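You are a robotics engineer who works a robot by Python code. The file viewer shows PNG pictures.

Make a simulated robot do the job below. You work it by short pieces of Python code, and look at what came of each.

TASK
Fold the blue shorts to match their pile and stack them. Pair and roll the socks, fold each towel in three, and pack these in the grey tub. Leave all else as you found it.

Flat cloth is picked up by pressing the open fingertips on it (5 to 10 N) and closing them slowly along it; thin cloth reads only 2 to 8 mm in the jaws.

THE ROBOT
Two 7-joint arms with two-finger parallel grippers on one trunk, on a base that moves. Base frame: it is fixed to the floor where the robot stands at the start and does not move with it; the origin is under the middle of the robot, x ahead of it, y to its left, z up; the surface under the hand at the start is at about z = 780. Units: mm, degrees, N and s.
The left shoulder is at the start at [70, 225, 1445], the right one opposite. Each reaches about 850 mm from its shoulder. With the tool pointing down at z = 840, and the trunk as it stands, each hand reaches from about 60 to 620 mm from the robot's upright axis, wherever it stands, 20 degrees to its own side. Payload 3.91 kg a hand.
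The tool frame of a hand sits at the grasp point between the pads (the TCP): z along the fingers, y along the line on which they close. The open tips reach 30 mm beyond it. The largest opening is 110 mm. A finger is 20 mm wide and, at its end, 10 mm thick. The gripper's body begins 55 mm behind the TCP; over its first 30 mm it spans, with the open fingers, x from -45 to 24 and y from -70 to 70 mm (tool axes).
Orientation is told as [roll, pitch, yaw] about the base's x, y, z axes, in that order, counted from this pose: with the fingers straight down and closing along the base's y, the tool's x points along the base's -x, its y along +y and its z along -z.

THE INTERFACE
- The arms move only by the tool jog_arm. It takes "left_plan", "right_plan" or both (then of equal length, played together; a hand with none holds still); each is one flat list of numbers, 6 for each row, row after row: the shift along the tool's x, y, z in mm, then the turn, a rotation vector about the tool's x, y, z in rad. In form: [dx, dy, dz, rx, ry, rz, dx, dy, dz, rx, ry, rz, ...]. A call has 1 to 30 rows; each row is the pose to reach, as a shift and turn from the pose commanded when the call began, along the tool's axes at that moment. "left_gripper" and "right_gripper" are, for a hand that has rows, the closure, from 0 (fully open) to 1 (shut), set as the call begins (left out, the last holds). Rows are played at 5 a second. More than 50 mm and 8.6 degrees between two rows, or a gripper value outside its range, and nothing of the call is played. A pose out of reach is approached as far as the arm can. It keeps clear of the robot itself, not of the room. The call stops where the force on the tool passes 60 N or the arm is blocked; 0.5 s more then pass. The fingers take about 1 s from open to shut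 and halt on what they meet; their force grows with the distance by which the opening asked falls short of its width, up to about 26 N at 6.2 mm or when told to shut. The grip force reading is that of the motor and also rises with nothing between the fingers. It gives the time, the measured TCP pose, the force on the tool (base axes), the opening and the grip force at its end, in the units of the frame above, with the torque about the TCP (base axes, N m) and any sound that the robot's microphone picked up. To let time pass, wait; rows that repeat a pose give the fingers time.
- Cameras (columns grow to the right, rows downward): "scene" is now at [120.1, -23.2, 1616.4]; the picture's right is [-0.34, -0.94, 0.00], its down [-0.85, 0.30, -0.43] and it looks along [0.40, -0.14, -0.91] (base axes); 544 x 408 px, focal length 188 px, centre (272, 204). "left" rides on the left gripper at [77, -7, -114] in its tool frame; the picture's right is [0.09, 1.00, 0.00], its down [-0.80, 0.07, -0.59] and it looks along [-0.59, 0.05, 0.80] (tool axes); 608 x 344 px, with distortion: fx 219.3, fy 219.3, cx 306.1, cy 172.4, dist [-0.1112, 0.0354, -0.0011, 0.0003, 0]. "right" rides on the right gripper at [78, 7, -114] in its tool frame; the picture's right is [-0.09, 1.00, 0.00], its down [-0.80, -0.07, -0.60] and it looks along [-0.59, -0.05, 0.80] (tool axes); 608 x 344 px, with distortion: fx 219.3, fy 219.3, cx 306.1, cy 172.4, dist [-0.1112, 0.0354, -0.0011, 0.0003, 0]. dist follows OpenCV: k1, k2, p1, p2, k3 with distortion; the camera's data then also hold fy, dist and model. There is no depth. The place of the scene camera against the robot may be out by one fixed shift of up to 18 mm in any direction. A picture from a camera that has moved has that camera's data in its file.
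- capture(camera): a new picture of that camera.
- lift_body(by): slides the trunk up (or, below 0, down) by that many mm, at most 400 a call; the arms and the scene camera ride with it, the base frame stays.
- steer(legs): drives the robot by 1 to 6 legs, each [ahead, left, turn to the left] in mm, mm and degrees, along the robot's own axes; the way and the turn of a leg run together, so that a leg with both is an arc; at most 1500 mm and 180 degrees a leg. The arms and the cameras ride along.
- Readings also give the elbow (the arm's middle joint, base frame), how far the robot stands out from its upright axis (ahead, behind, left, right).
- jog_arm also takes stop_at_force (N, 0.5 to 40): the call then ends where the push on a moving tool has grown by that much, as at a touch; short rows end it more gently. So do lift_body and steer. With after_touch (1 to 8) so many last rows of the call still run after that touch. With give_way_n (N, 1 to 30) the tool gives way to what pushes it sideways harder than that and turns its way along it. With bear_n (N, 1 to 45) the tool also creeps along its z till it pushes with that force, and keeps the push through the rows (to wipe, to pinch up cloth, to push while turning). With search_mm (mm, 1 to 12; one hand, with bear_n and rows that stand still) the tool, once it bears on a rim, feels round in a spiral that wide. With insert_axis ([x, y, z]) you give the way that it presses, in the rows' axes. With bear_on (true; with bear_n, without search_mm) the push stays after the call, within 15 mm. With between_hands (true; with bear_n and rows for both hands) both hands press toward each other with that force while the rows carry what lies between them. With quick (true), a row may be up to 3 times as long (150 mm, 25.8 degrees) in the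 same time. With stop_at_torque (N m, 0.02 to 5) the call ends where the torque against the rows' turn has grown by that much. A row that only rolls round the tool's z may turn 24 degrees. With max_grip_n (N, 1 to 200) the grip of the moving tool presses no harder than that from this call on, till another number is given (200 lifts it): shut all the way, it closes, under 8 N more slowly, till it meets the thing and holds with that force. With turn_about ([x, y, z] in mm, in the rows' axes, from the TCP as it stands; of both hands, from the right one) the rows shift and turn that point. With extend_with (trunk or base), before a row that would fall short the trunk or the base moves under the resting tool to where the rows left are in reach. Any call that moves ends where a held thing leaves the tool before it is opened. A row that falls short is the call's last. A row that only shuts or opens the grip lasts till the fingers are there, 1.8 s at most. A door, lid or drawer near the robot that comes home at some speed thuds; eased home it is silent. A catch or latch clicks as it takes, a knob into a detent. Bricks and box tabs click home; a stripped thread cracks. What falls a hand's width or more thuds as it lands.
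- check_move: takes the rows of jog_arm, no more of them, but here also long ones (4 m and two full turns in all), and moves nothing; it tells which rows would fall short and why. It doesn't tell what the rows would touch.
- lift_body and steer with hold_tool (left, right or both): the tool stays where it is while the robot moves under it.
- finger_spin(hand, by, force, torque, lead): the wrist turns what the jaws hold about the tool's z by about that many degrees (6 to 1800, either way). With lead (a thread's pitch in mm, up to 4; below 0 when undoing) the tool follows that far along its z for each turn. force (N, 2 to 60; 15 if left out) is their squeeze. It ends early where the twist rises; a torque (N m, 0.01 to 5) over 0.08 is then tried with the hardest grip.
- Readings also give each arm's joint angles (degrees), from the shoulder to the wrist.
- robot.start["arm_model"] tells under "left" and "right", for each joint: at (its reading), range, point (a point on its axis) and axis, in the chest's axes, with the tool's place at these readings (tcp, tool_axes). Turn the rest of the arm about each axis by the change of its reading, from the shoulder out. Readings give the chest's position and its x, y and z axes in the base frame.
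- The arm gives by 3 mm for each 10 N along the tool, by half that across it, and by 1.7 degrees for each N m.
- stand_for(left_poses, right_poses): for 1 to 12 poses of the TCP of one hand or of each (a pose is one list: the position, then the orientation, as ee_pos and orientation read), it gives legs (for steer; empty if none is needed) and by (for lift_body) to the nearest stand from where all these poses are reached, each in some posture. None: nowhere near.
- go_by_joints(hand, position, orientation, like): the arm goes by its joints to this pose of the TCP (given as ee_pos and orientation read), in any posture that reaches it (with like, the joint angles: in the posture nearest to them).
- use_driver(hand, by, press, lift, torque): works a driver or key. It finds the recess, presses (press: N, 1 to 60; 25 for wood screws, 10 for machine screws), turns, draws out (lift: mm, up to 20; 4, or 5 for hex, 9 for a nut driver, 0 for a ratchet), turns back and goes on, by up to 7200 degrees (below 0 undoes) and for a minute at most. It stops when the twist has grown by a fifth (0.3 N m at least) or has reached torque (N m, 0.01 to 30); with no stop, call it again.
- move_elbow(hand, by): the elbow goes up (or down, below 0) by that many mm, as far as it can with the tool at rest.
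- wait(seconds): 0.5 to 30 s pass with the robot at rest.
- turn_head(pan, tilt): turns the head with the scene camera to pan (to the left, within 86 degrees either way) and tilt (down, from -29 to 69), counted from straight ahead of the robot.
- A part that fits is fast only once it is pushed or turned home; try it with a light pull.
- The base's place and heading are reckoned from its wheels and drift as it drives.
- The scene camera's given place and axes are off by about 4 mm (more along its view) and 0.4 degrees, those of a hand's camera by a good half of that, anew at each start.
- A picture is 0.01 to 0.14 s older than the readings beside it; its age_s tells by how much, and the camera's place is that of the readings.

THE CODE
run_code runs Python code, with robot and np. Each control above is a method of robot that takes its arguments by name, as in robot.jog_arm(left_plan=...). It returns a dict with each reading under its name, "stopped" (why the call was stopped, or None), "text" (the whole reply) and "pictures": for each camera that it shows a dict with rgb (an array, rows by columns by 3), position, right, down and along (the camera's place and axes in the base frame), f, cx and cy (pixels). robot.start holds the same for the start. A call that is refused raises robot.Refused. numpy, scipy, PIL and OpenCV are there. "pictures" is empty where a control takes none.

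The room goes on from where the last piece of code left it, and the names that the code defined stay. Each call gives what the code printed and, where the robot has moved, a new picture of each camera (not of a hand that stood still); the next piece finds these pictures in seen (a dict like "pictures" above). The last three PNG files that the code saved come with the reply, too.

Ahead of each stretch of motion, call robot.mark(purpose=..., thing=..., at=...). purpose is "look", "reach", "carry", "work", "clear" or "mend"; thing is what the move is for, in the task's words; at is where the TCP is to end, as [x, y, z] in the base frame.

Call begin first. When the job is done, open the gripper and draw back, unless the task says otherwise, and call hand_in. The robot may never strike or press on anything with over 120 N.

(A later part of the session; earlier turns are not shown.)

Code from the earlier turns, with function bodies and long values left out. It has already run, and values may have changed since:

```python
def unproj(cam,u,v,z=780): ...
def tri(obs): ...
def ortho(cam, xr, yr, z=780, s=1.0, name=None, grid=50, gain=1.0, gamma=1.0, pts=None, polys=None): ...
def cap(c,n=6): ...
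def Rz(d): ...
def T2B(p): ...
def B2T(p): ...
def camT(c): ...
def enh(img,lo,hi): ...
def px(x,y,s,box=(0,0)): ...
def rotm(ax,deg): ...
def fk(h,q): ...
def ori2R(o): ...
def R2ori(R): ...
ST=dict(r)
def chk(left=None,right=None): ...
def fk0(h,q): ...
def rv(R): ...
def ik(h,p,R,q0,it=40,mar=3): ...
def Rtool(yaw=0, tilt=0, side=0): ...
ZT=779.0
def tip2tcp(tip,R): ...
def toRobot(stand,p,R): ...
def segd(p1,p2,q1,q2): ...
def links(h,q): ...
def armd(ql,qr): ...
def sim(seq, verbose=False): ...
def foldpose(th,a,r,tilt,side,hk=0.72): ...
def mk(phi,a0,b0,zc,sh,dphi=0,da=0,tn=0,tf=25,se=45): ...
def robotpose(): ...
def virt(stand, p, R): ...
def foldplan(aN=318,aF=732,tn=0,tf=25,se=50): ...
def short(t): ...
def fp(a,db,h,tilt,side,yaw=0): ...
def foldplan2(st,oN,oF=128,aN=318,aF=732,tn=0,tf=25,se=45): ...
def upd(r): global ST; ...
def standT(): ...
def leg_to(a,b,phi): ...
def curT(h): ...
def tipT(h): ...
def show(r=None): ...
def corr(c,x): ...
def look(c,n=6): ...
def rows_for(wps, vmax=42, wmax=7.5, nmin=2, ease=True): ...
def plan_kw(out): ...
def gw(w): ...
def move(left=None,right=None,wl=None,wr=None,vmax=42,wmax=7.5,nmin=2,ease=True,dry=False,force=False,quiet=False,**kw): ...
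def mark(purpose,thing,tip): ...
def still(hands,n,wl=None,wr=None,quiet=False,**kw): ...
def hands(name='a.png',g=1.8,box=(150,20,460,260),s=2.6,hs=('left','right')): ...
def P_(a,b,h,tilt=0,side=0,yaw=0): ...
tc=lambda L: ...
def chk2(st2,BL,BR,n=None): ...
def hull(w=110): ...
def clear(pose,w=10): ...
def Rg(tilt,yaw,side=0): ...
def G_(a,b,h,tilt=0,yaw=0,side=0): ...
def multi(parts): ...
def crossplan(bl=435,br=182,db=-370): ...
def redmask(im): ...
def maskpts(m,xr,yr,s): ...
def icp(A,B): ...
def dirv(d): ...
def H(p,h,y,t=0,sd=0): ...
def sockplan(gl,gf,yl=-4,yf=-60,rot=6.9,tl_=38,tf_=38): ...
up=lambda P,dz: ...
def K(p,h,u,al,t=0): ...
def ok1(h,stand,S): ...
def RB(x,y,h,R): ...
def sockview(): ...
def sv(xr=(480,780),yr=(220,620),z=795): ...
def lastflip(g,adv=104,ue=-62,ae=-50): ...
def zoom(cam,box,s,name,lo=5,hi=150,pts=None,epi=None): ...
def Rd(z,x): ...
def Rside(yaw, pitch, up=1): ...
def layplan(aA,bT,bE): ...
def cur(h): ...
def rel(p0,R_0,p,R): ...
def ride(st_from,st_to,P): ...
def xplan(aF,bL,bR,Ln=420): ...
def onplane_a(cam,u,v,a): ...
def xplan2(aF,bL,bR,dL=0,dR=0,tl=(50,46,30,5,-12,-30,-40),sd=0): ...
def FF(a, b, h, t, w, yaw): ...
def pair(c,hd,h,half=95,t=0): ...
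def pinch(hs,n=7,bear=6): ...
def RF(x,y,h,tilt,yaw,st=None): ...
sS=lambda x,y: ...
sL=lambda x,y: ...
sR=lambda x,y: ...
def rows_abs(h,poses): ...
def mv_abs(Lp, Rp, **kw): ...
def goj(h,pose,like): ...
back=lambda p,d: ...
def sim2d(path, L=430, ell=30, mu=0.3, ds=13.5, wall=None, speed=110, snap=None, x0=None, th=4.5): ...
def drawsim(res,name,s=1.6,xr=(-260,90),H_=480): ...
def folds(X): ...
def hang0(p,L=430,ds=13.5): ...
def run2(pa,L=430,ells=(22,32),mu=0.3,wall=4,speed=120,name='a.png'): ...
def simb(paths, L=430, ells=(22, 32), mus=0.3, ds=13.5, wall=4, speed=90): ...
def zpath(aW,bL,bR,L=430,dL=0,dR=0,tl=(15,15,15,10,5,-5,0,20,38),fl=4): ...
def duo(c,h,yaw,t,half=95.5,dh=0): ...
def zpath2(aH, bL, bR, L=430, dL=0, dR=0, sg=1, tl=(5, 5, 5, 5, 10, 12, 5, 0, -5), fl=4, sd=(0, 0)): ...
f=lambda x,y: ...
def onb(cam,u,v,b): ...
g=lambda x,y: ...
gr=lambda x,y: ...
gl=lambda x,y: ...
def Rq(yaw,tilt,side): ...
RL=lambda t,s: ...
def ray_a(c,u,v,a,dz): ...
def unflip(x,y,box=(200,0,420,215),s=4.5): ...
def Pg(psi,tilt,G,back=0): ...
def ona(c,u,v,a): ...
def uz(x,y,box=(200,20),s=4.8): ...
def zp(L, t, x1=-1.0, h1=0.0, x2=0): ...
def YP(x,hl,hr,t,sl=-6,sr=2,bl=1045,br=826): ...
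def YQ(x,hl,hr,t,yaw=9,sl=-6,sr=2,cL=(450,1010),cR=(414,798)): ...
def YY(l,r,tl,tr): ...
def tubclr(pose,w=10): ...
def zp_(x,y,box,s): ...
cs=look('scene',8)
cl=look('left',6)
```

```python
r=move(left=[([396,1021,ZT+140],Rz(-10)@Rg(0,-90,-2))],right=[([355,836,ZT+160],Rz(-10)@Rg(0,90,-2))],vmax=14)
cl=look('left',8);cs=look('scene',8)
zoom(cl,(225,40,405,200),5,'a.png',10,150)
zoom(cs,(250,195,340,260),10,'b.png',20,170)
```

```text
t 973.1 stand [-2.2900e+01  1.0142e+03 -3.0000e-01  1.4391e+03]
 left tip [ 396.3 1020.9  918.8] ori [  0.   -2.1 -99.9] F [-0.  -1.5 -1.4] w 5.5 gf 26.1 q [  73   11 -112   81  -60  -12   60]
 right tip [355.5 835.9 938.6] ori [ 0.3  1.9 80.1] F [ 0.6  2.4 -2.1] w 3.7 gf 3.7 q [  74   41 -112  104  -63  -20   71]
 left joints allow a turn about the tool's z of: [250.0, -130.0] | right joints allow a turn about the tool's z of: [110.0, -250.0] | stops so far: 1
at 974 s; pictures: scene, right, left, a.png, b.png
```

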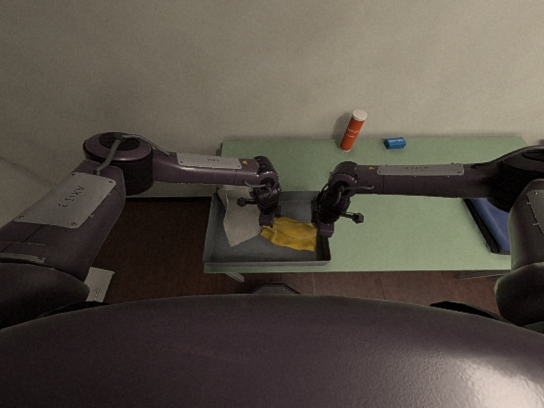

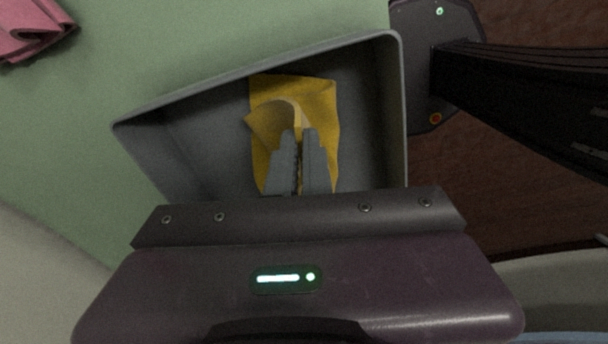

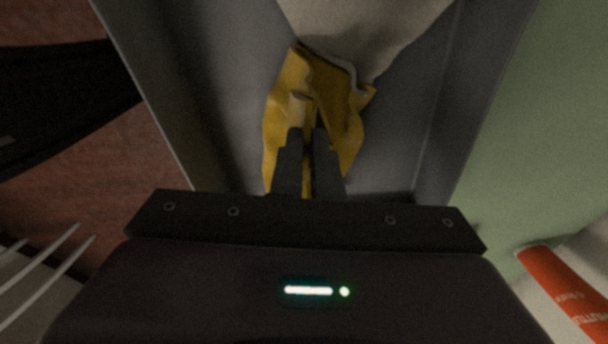

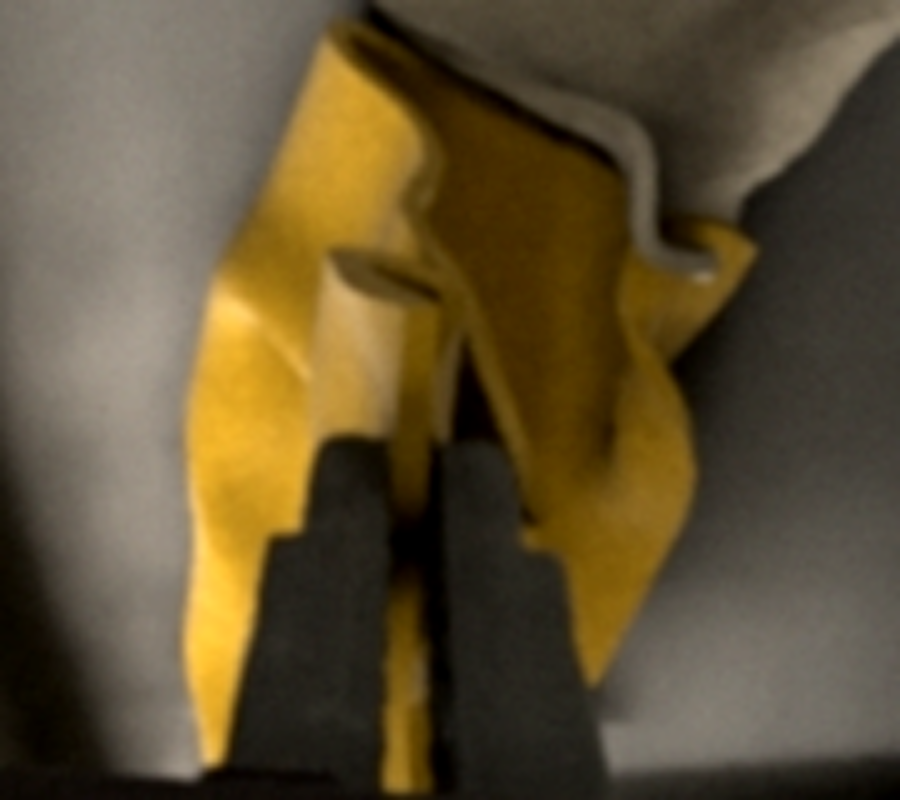

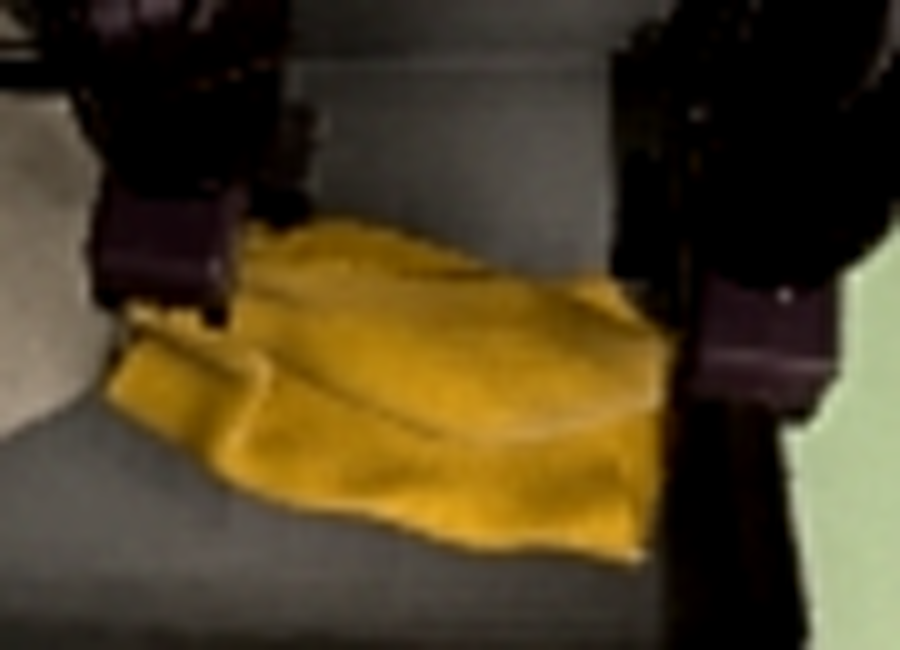

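```python
def YY(l,r,tl,tr,yaw=12,sl=-4,sr=2): return ([l[0],l[1],ZT+l[2]],Rz(-yaw)@Rg(tl,-90,sl)),([r[0],r[1],ZT+r[2]],Rz(-yaw)@Rg(tr,90,sr))
W=[YY((370,1026,250),(330,837,250),0,0),YY((345,1032,312),(302,843,312),0,0,sl=-8,sr=6)]
Lp=[w[0] for w in W];Rp=[w[1] for w in W]
if move(left=Lp,right=Rp,dry=True):
    mark('mend','yellow towel',Rp[-1][0])
    r=move(left=Lp,right=Rp,vmax=18)
    cs=look('scene',8);cl=look('left',8);cr=look('right',8)
    zoom(cs,(240,195,350,265),9,'a.png',5,190)
    hands('b.png',1.7,(150,0,460,220),2.5)
```

```text
rows 6 every row is in reach
t 976.4 stand [-2.2900e+01  1.0142e+03 -3.0000e-01  1.4388e+03]
 left tip [ 345.6 1031.8 1091.3] ori [  -0.2   -8.  -102.3] F [-0.6 -1.  -3.5] w 5.3 gf 26.5 q [  92   26 -103  114  -70   -1   75]
 right tip [ 301.7  842.9 1091. ] ori [-0.2 -6.  78.1] F [ 1.   0.6 -2.1] w 3.7 gf 3.0 q [  88   59 -101  135  -75  -10   86]
 left joints allow a turn about the tool's z of: [270.0, -100.0] | right joints allow a turn about the tool's z of: [80.0, -260.0] | stops so far: 1
at 977 s; pictures: scene, right, left, a.png, b.png
```

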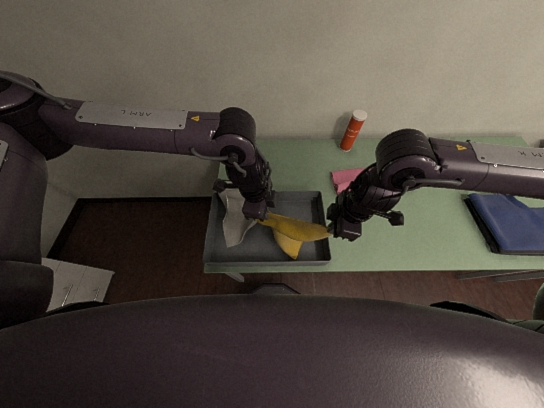

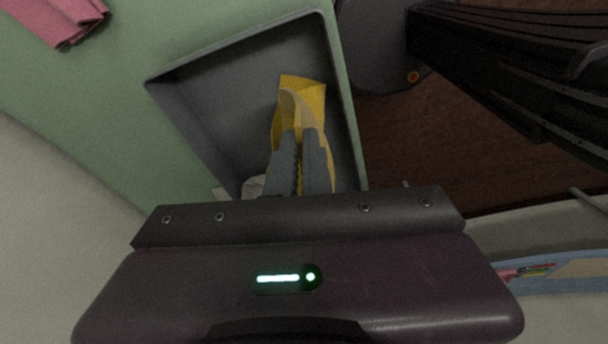

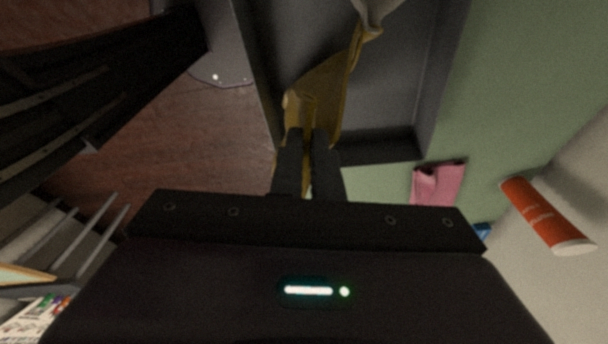

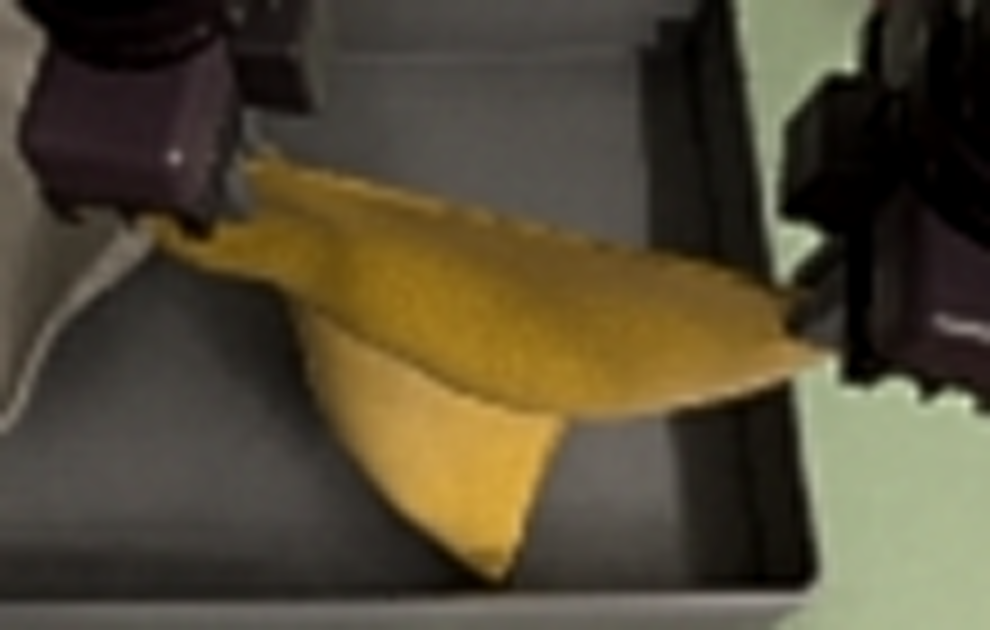

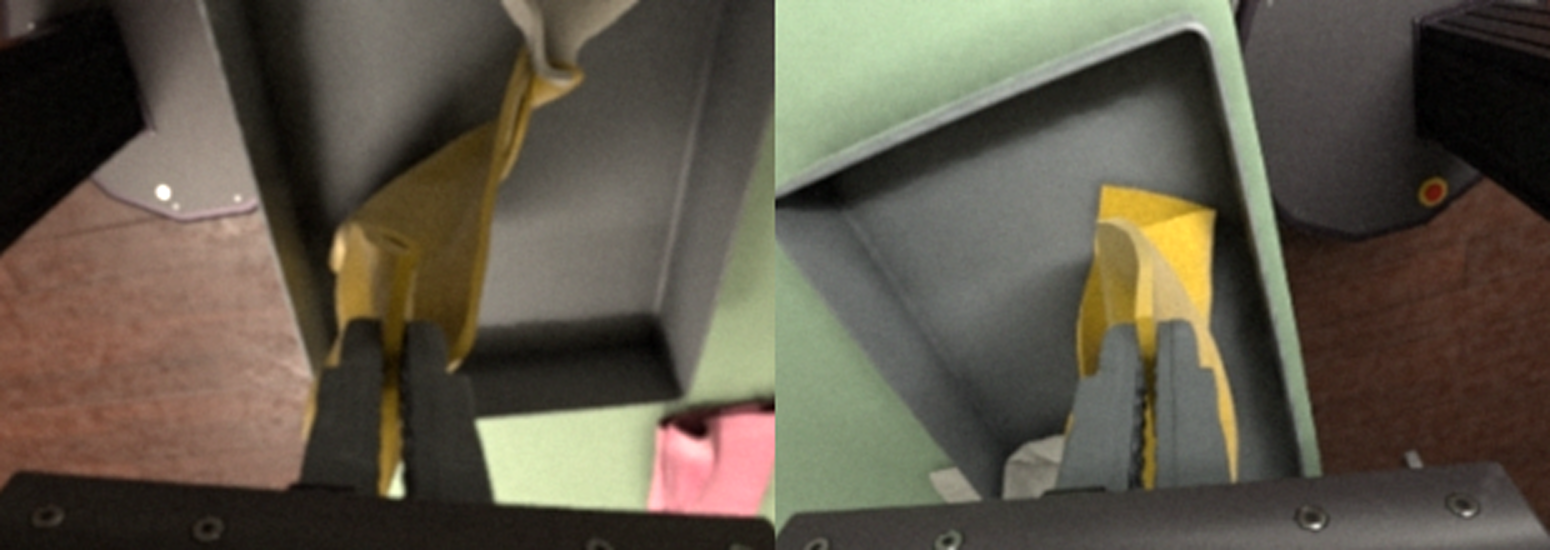

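```python
cs=look('scene',20);cl=look('left',20);cr=look('right',20)
zoom(cl,(262,5,402,205),5.5,'a.png',12,130)
zoom(cs,(248,200,340,262),11,'b.png',20,170)
zoom(cr,(250,65,350,205),7,'c.png',15,160)
```

```text
at 977 s; pictures: a.png, b.png, c.png
```

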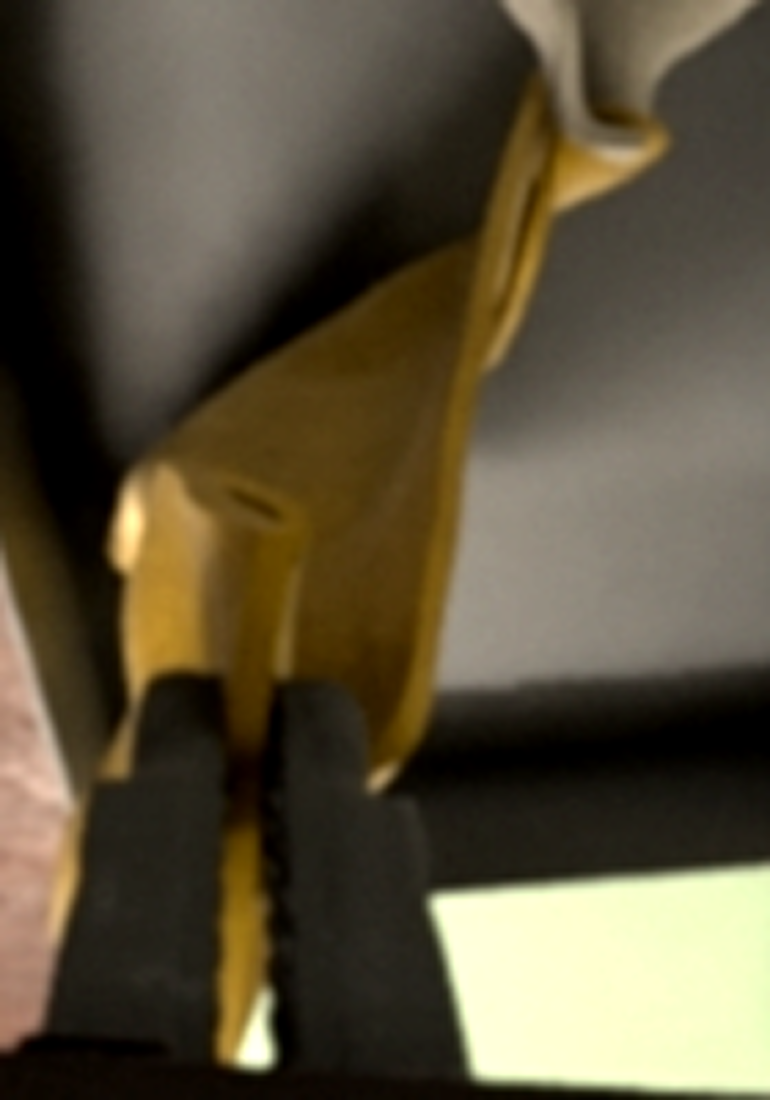

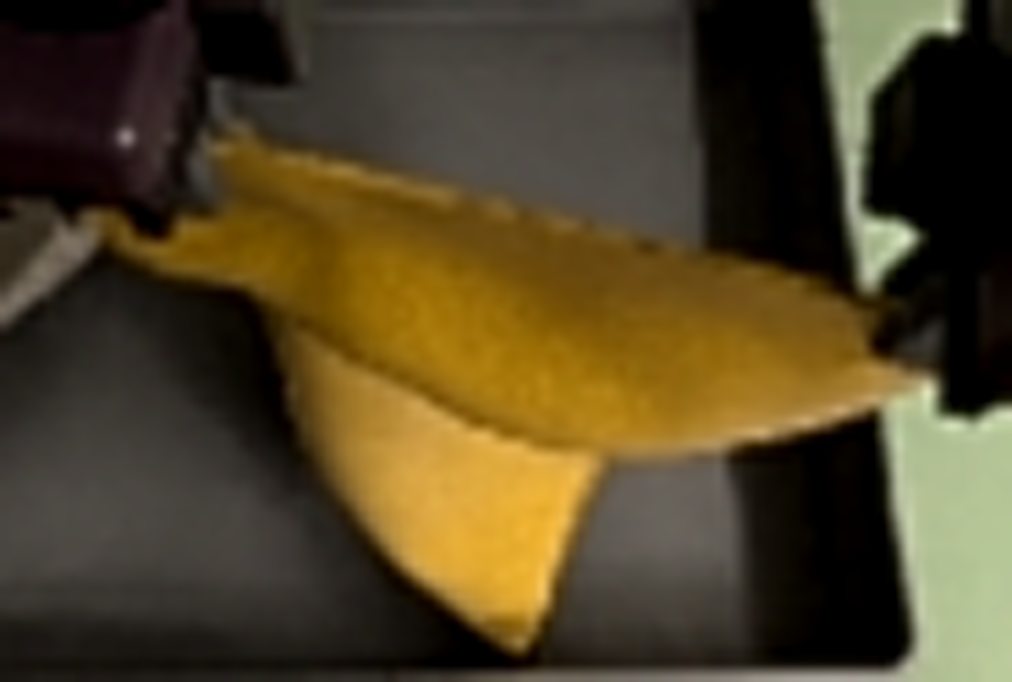

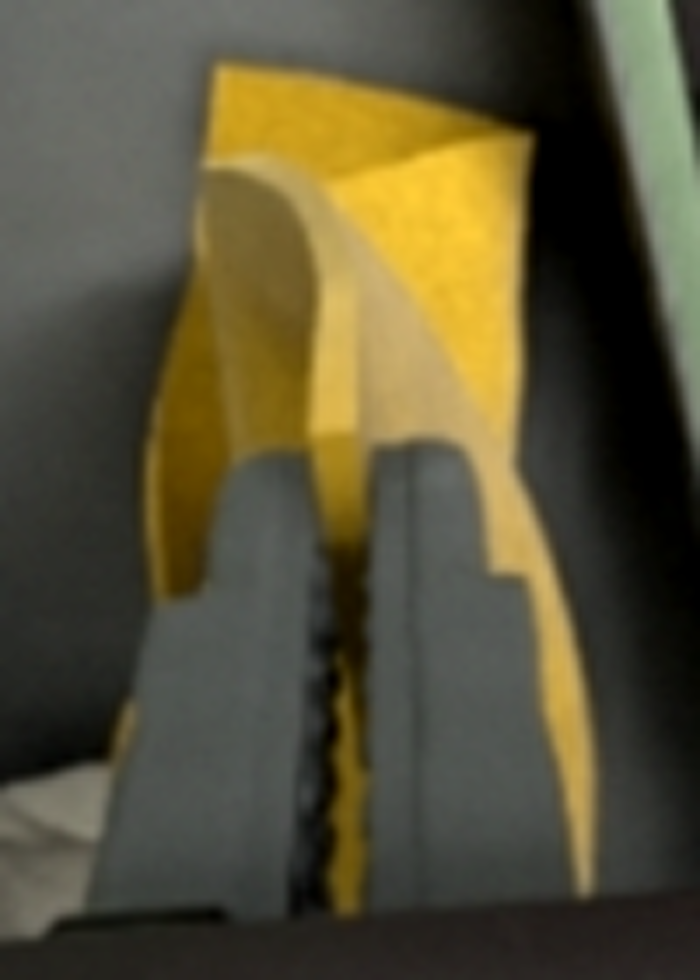

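```python
print(standT(), tipT('left'), tipT('right'))
```

```text
(np.float64(-22.85823618641066), np.float64(1014.1765433288457), -0.3000000000000007, 1438.8) [ 345.58265411 1031.83591796 1091.29213893] [ 301.65054408  842.90450691 1090.96452491]
at 977 s; pictures: none, as the robot has not moved
```

```python
S=look('scene',8);L=look('left',8);Rr=look('right',8)
zoom(S,(130,150,430,408),3.6,'a.png',5,200)
zoom(L,(0,0,608,344),2.0,'b.png',5,200)
zoom(Rr,(0,0,608,344),2.0,'c.png',5,200)
print(ST.keys())
```

```text
dict_keys(['stopped', 'text', 't', 'left_ee_pos', 'left_orientation', 'left_wrist_force', 'left_torque', 'left_grip_width', 'left_grip_force', 'left_joint angles', 'left_elbow', 'right_ee_pos', 'right_orientation', 'right_wrist_force', 'right_torque', 'right_grip_width', 'right_grip_force', 'right_joint angles', 'right_elbow', 'trunk travel left (down, up)', 'robot x, y, heading', 'stands out', 'chest position', 'chest axes', 'head pan, tilt', 'pictures', "left joints allow a turn about the tool's z of", "right joints allow a turn about the tool's z of", 'left_mean force', 'right_mean force', 'right hand out of reach, approached as far as the arm can', 'stopped in row 3 (right hand)', 'left_still pressing with', 'stopped in row 9 (left hand)', 'stopped in row 5 (right hand)', 'stopped in row 3 (left hand)', 'left hand out of reach, approached as far as the arm can', 'stops so far', 'stopped in leg 1', 'stopped in row 4 (right hand)', 'stopped in row 11 (left hand)', 'stopped in row 5 (left hand)', 'stopped in row 9 (right hand)'])
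at 977 s; pictures: a.png, b.png, c.png
```

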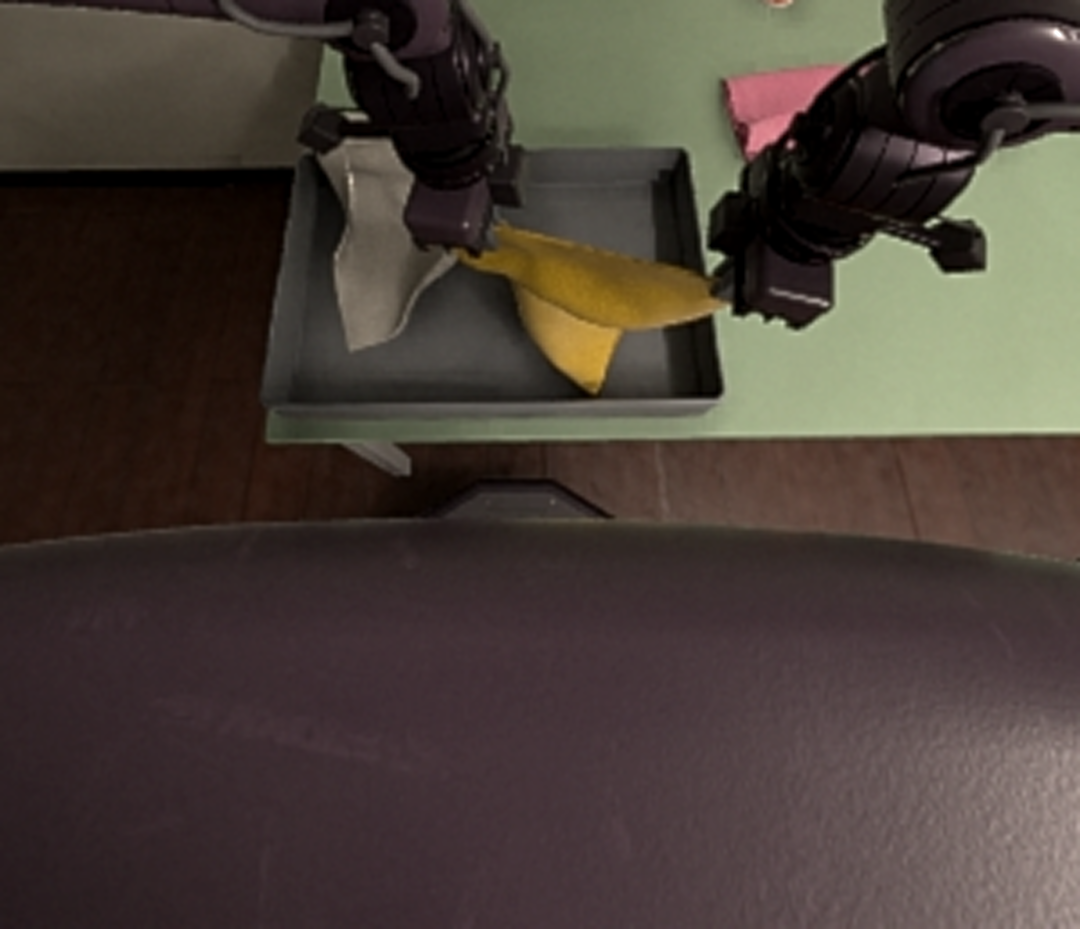

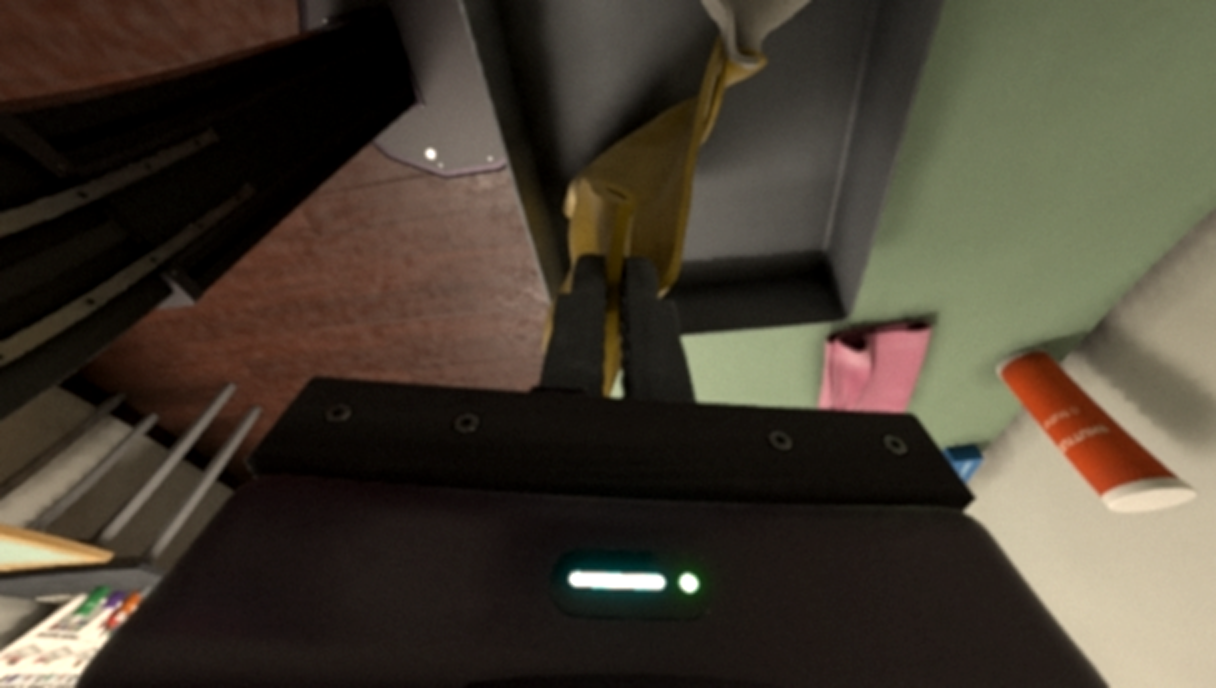

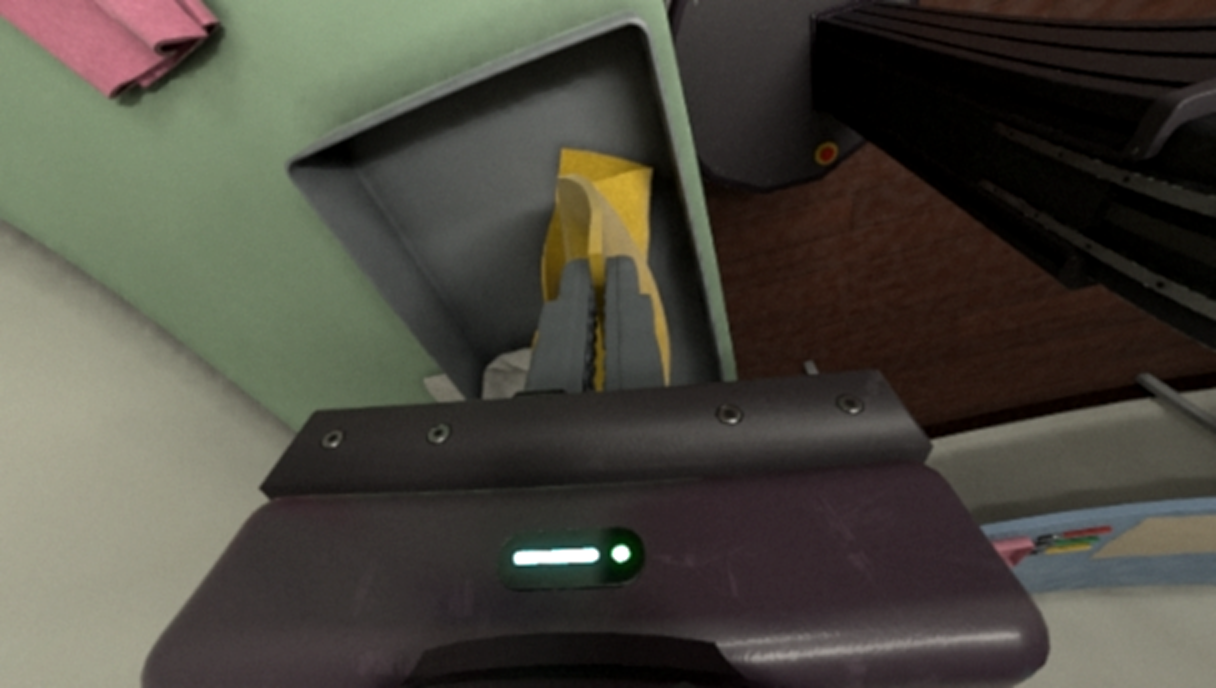

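```python
L=look('left',16);S=look('scene',16);Rr=look('right',16)
zoom(L,(250,0,410,200),6,'a.png',5,130)
zoom(S,(235,190,355,275),9,'b.png',5,190)
zoom(Rr,(240,55,370,205),7,'c.png',5,200)
print(ST['left_grip_width'],ST['right_grip_width'],ST['left_wrist_force'],ST['right_wrist_force'])
```

```text
5.3 3.7 [-0.8, -0.8, -3.5] [1.1, 0.3, -2.1]
at 977 s; pictures: a.png, b.png, c.png
```

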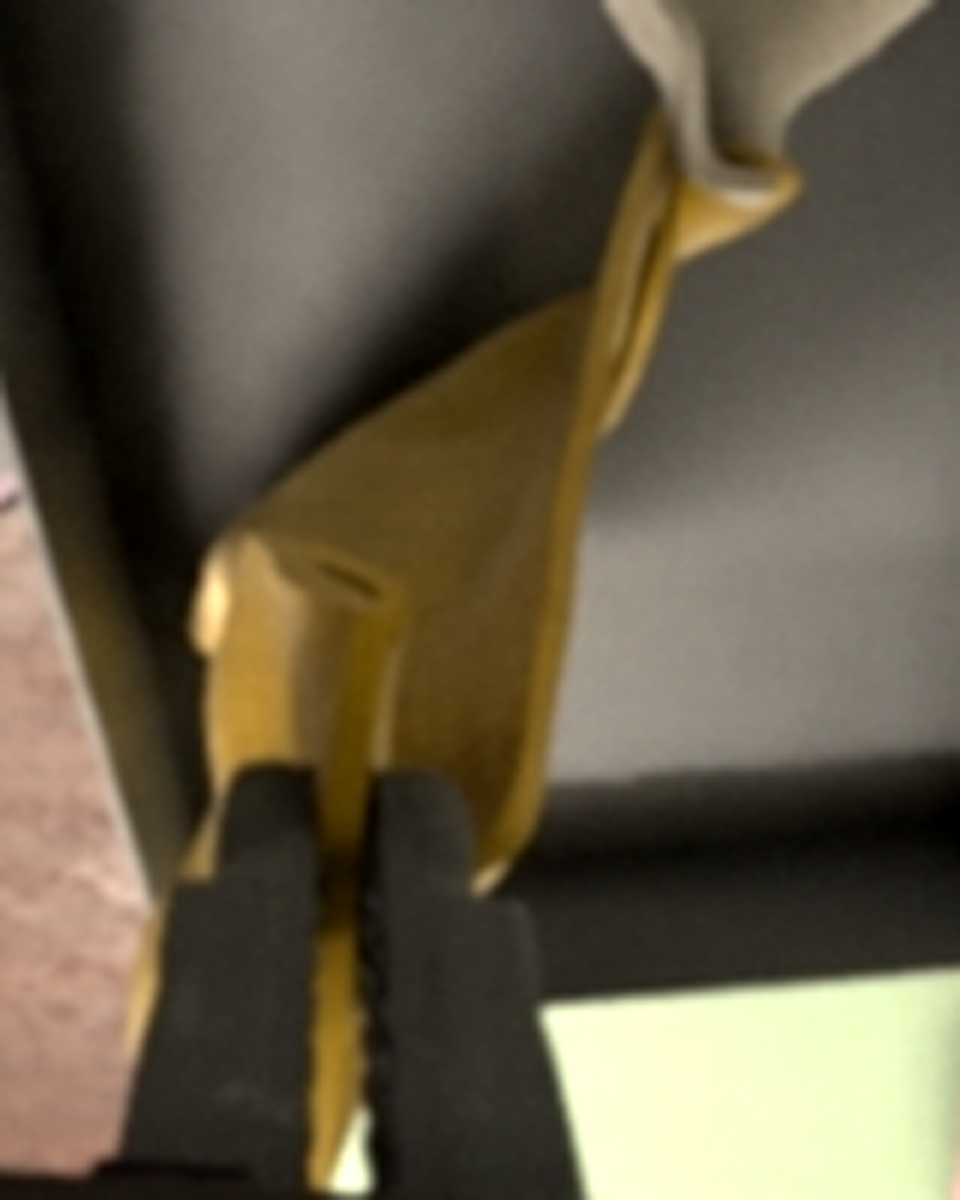

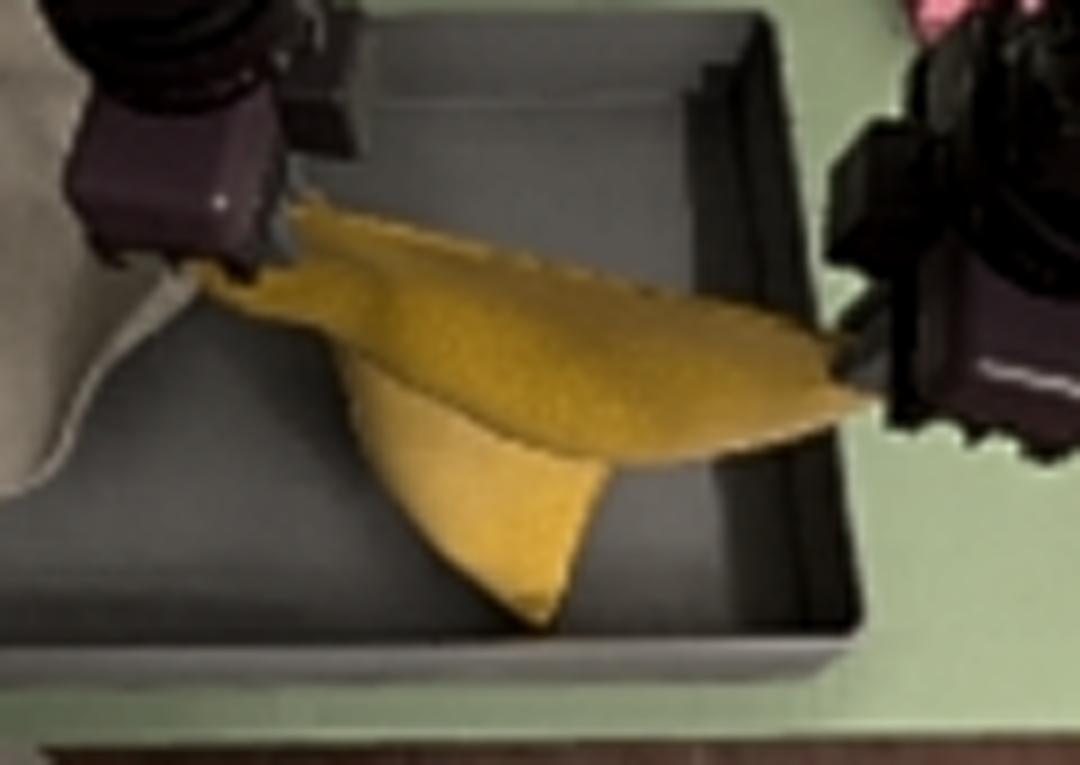

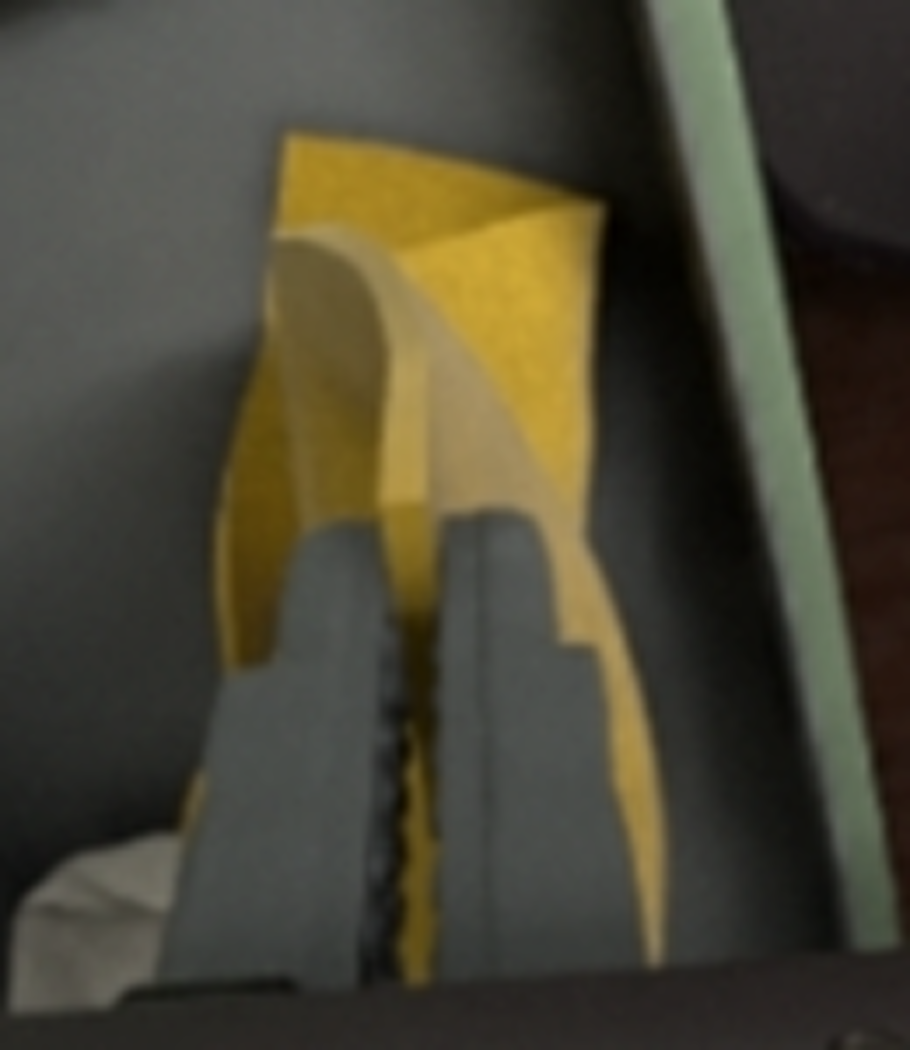

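```python
print(L['position'],S['position'],Rr['position'])
print(tri([(S,255.5,220.5),(L,362,25)]))
for (u,v) in [(330,147),(340,138),(346,80),(316,100),(290,90),(283,100),(283,145),(272,172)]:
    print((u,v),[tuple(np.round(unproj(L,u,v,ZT+h)-[0,0,ZT]).astype(int)) for h in (300,280,250,220,190,150,100)])
zoom(S,(235,190,355,275),9,'b.png',5,190,epi=[(L,340,138,[ZT+h for h in (300,280,250,220,190,150)]),(L,283,100,[ZT+h for h in (300,280,250,220,190)])])
```

```text
[ 359.63655913 1127.61970776 1222.7       ] [ 105.85087784 1012.20069732 1613.6       ] [ 272.62978931  755.02785529 1229.63430118]
(array([ 410.6129381 , 1074.70484071,  904.49171163]), [array([ 1.3, -1.7]), array([-5.3, -4.6])])
(330, 147) [(np.int64(362), np.int64(1015), np.int64(300)), (np.int64(363), np.int64(1000), np.int64(280)), (np.int64(363), np.int64(976), np.int64(250)), (np.int64(364), np.int64(953), np.int64(220)), (np.int64(365), np.int64(929), np.int64(190)), (np.int64(365), np.int64(898), np.int64(150)), (np.int64(366), np.int64(859), np.int64(100))]
(340, 138) [(np.int64(371), np.int64(1023), np.int64(300)), (np.int64(372), np.int64(1009), np.int64(280)), (np.int64(375), np.int64(987), np.int64(250)), (np.int64(377), np.int64(965), np.int64(220)), (np.int64(379), np.int64(944), np.int64(190)), (np.int64(383), np.int64(915), np.int64(150)), (np.int64(387), np.int64(878), np.int64(100))]
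(346, 80) [(np.int64(376), np.int64(1070), np.int64(300)), (np.int64(378), np.int64(1062), np.int64(280)), (np.int64(382), np.int64(1050), np.int64(250)), (np.int64(385), np.int64(1038), np.int64(220)), (np.int64(389), np.int64(1026), np.int64(190)), (np.int64(393), np.int64(1009), np.int64(150)), (np.int64(399), np.int64(989), np.int64(100))]
(316, 100) [(np.int64(355), np.int64(1058), np.int64(300)), (np.int64(354), np.int64(1048), np.int64(280)), (np.int64(354), np.int64(1034), np.int64(250)), (np.int64(353), np.int64(1019), np.int64(220)), (np.int64(352), np.int64(1004), np.int64(190)), (np.int64(350), np.int64(985), np.int64(150)), (np.int64(349), np.int64(961), np.int64(100))]
(290, 90) [(np.int64(338), np.int64(1067), np.int64(300)), (np.int64(335), np.int64(1059), np.int64(280)), (np.int64(331), np.int64(1046), np.int64(250)), (np.int64(326), np.int64(1034), np.int64(220)), (np.int64(322), np.int64(1021), np.int64(190)), (np.int64(316), np.int64(1004), np.int64(150)), (np.int64(309), np.int64(983), np.int64(100))]
(283, 100) [(np.int64(332), np.int64(1061), np.int64(300)), (np.int64(328), np.int64(1051), np.int64(280)), (np.int64(323), np.int64(1037), np.int64(250)), (np.int64(317), np.int64(1023), np.int64(220)), (np.int64(311), np.int64(1009), np.int64(190)), (np.int64(303), np.int64(991), np.int64(150)), (np.int64(294), np.int64(967), np.int64(100))]
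(283, 145) [(np.int64(324), np.int64(1022), np.int64(300)), (np.int64(319), np.int64(1007), np.int64(280)), (np.int64(312), np.int64(985), np.int64(250)), (np.int64(305), np.int64(963), np.int64(220)), (np.int64(297), np.int64(941), np.int64(190)), (np.int64(287), np.int64(911), np.int64(150)), (np.int64(275), np.int64(874), np.int64(100))]
(272, 172) [(np.int64(308), np.int64(992), np.int64(300)), (np.int64(301), np.int64(974), np.int64(280)), (np.int64(290), np.int64(945), np.int64(250)), (np.int64(279), np.int64(917), np.int64(220)), (np.int64(268), np.int64(889), np.int64(190)), (np.int64(254), np.int64(851), np.int64(150)), (np.int64(236), np.int64(804), np.int64(100))]
at 977 s; pictures: b.png
```

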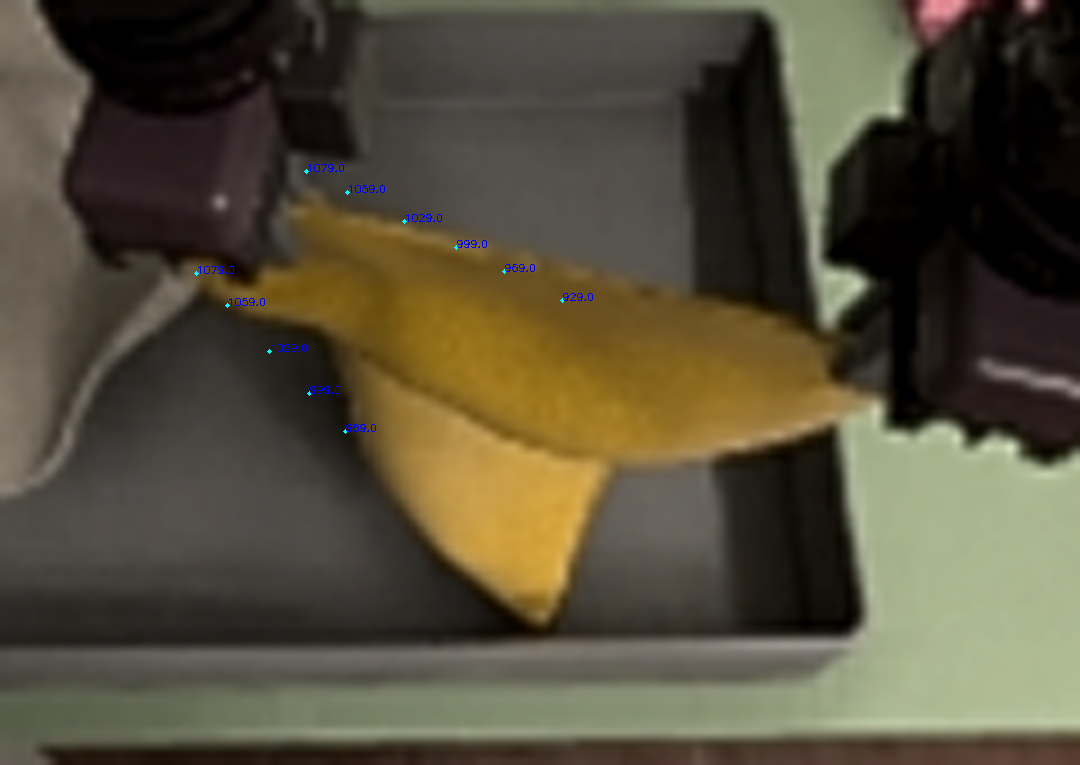

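```python
print([tuple(np.round(unproj(L,362,25,ZT+h)-[0,0,ZT]).astype(int).tolist()) for h in (150,100,50,20,0)])
pl,pr=YY((255,1062,160),(232,870,150),30,30,yaw=7,sl=-6,sr=4)
print(tubclr(pl),tubclr(pr))
move(left=[pl],right=[pr],dry=True)
```

```text
[(413, 1073, 150), (422, 1064, 100), (431, 1055, 50), (437, 1049, 20), (440, 1046, 0)]
98.0 103.0
rows 6 every row is in reach
at 977 s; pictures: scene
```

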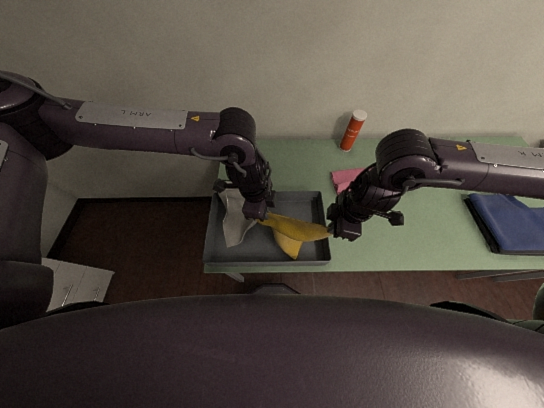

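```python
mark('mend','yellow towel',pl[0])
pm=YY((290,1048,255),(262,857,250),15,15,yaw=9,sl=-7,sr=5)
move(left=[pm[0],pl],right=[pm[1],pr],vmax=25)
L=look('left',12);S=look('scene',12);Rr=look('right',12)
zoom(S,(225,185,345,295),9,'a.png',5,190)
zoom(L,(200,0,500,220),4,'b.png',5,150)
zoom(Rr,(100,0,400,220),4,'c.png',5,200)
```

```text
t 980.1 stand [-2.2900e+01  1.0142e+03 -3.0000e-01  1.4393e+03]
 left tip [ 255.3 1062.2  938.8] ori [  30.1   -5.2 -100. ] F [-0.6  1.  -1.5] w 5.3 gf 26.0 q [  75   16 -139  122  -32  -68   76]
 right tip [231.7 871.3 929.4] ori [-29.9  -3.3  84.9] F [ 3.   0.3 -1.3] w 3.7 gf 3.4 q [  74   18 -146  125  -46  -74  105]
 left joints allow a turn about the tool's z of: [280.0, -280.0] | right joints allow a turn about the tool's z of: [80.0, -270.0] | stops so far: 1
at 980 s; pictures: scene, right, left, a.png, b.png, c.png
```

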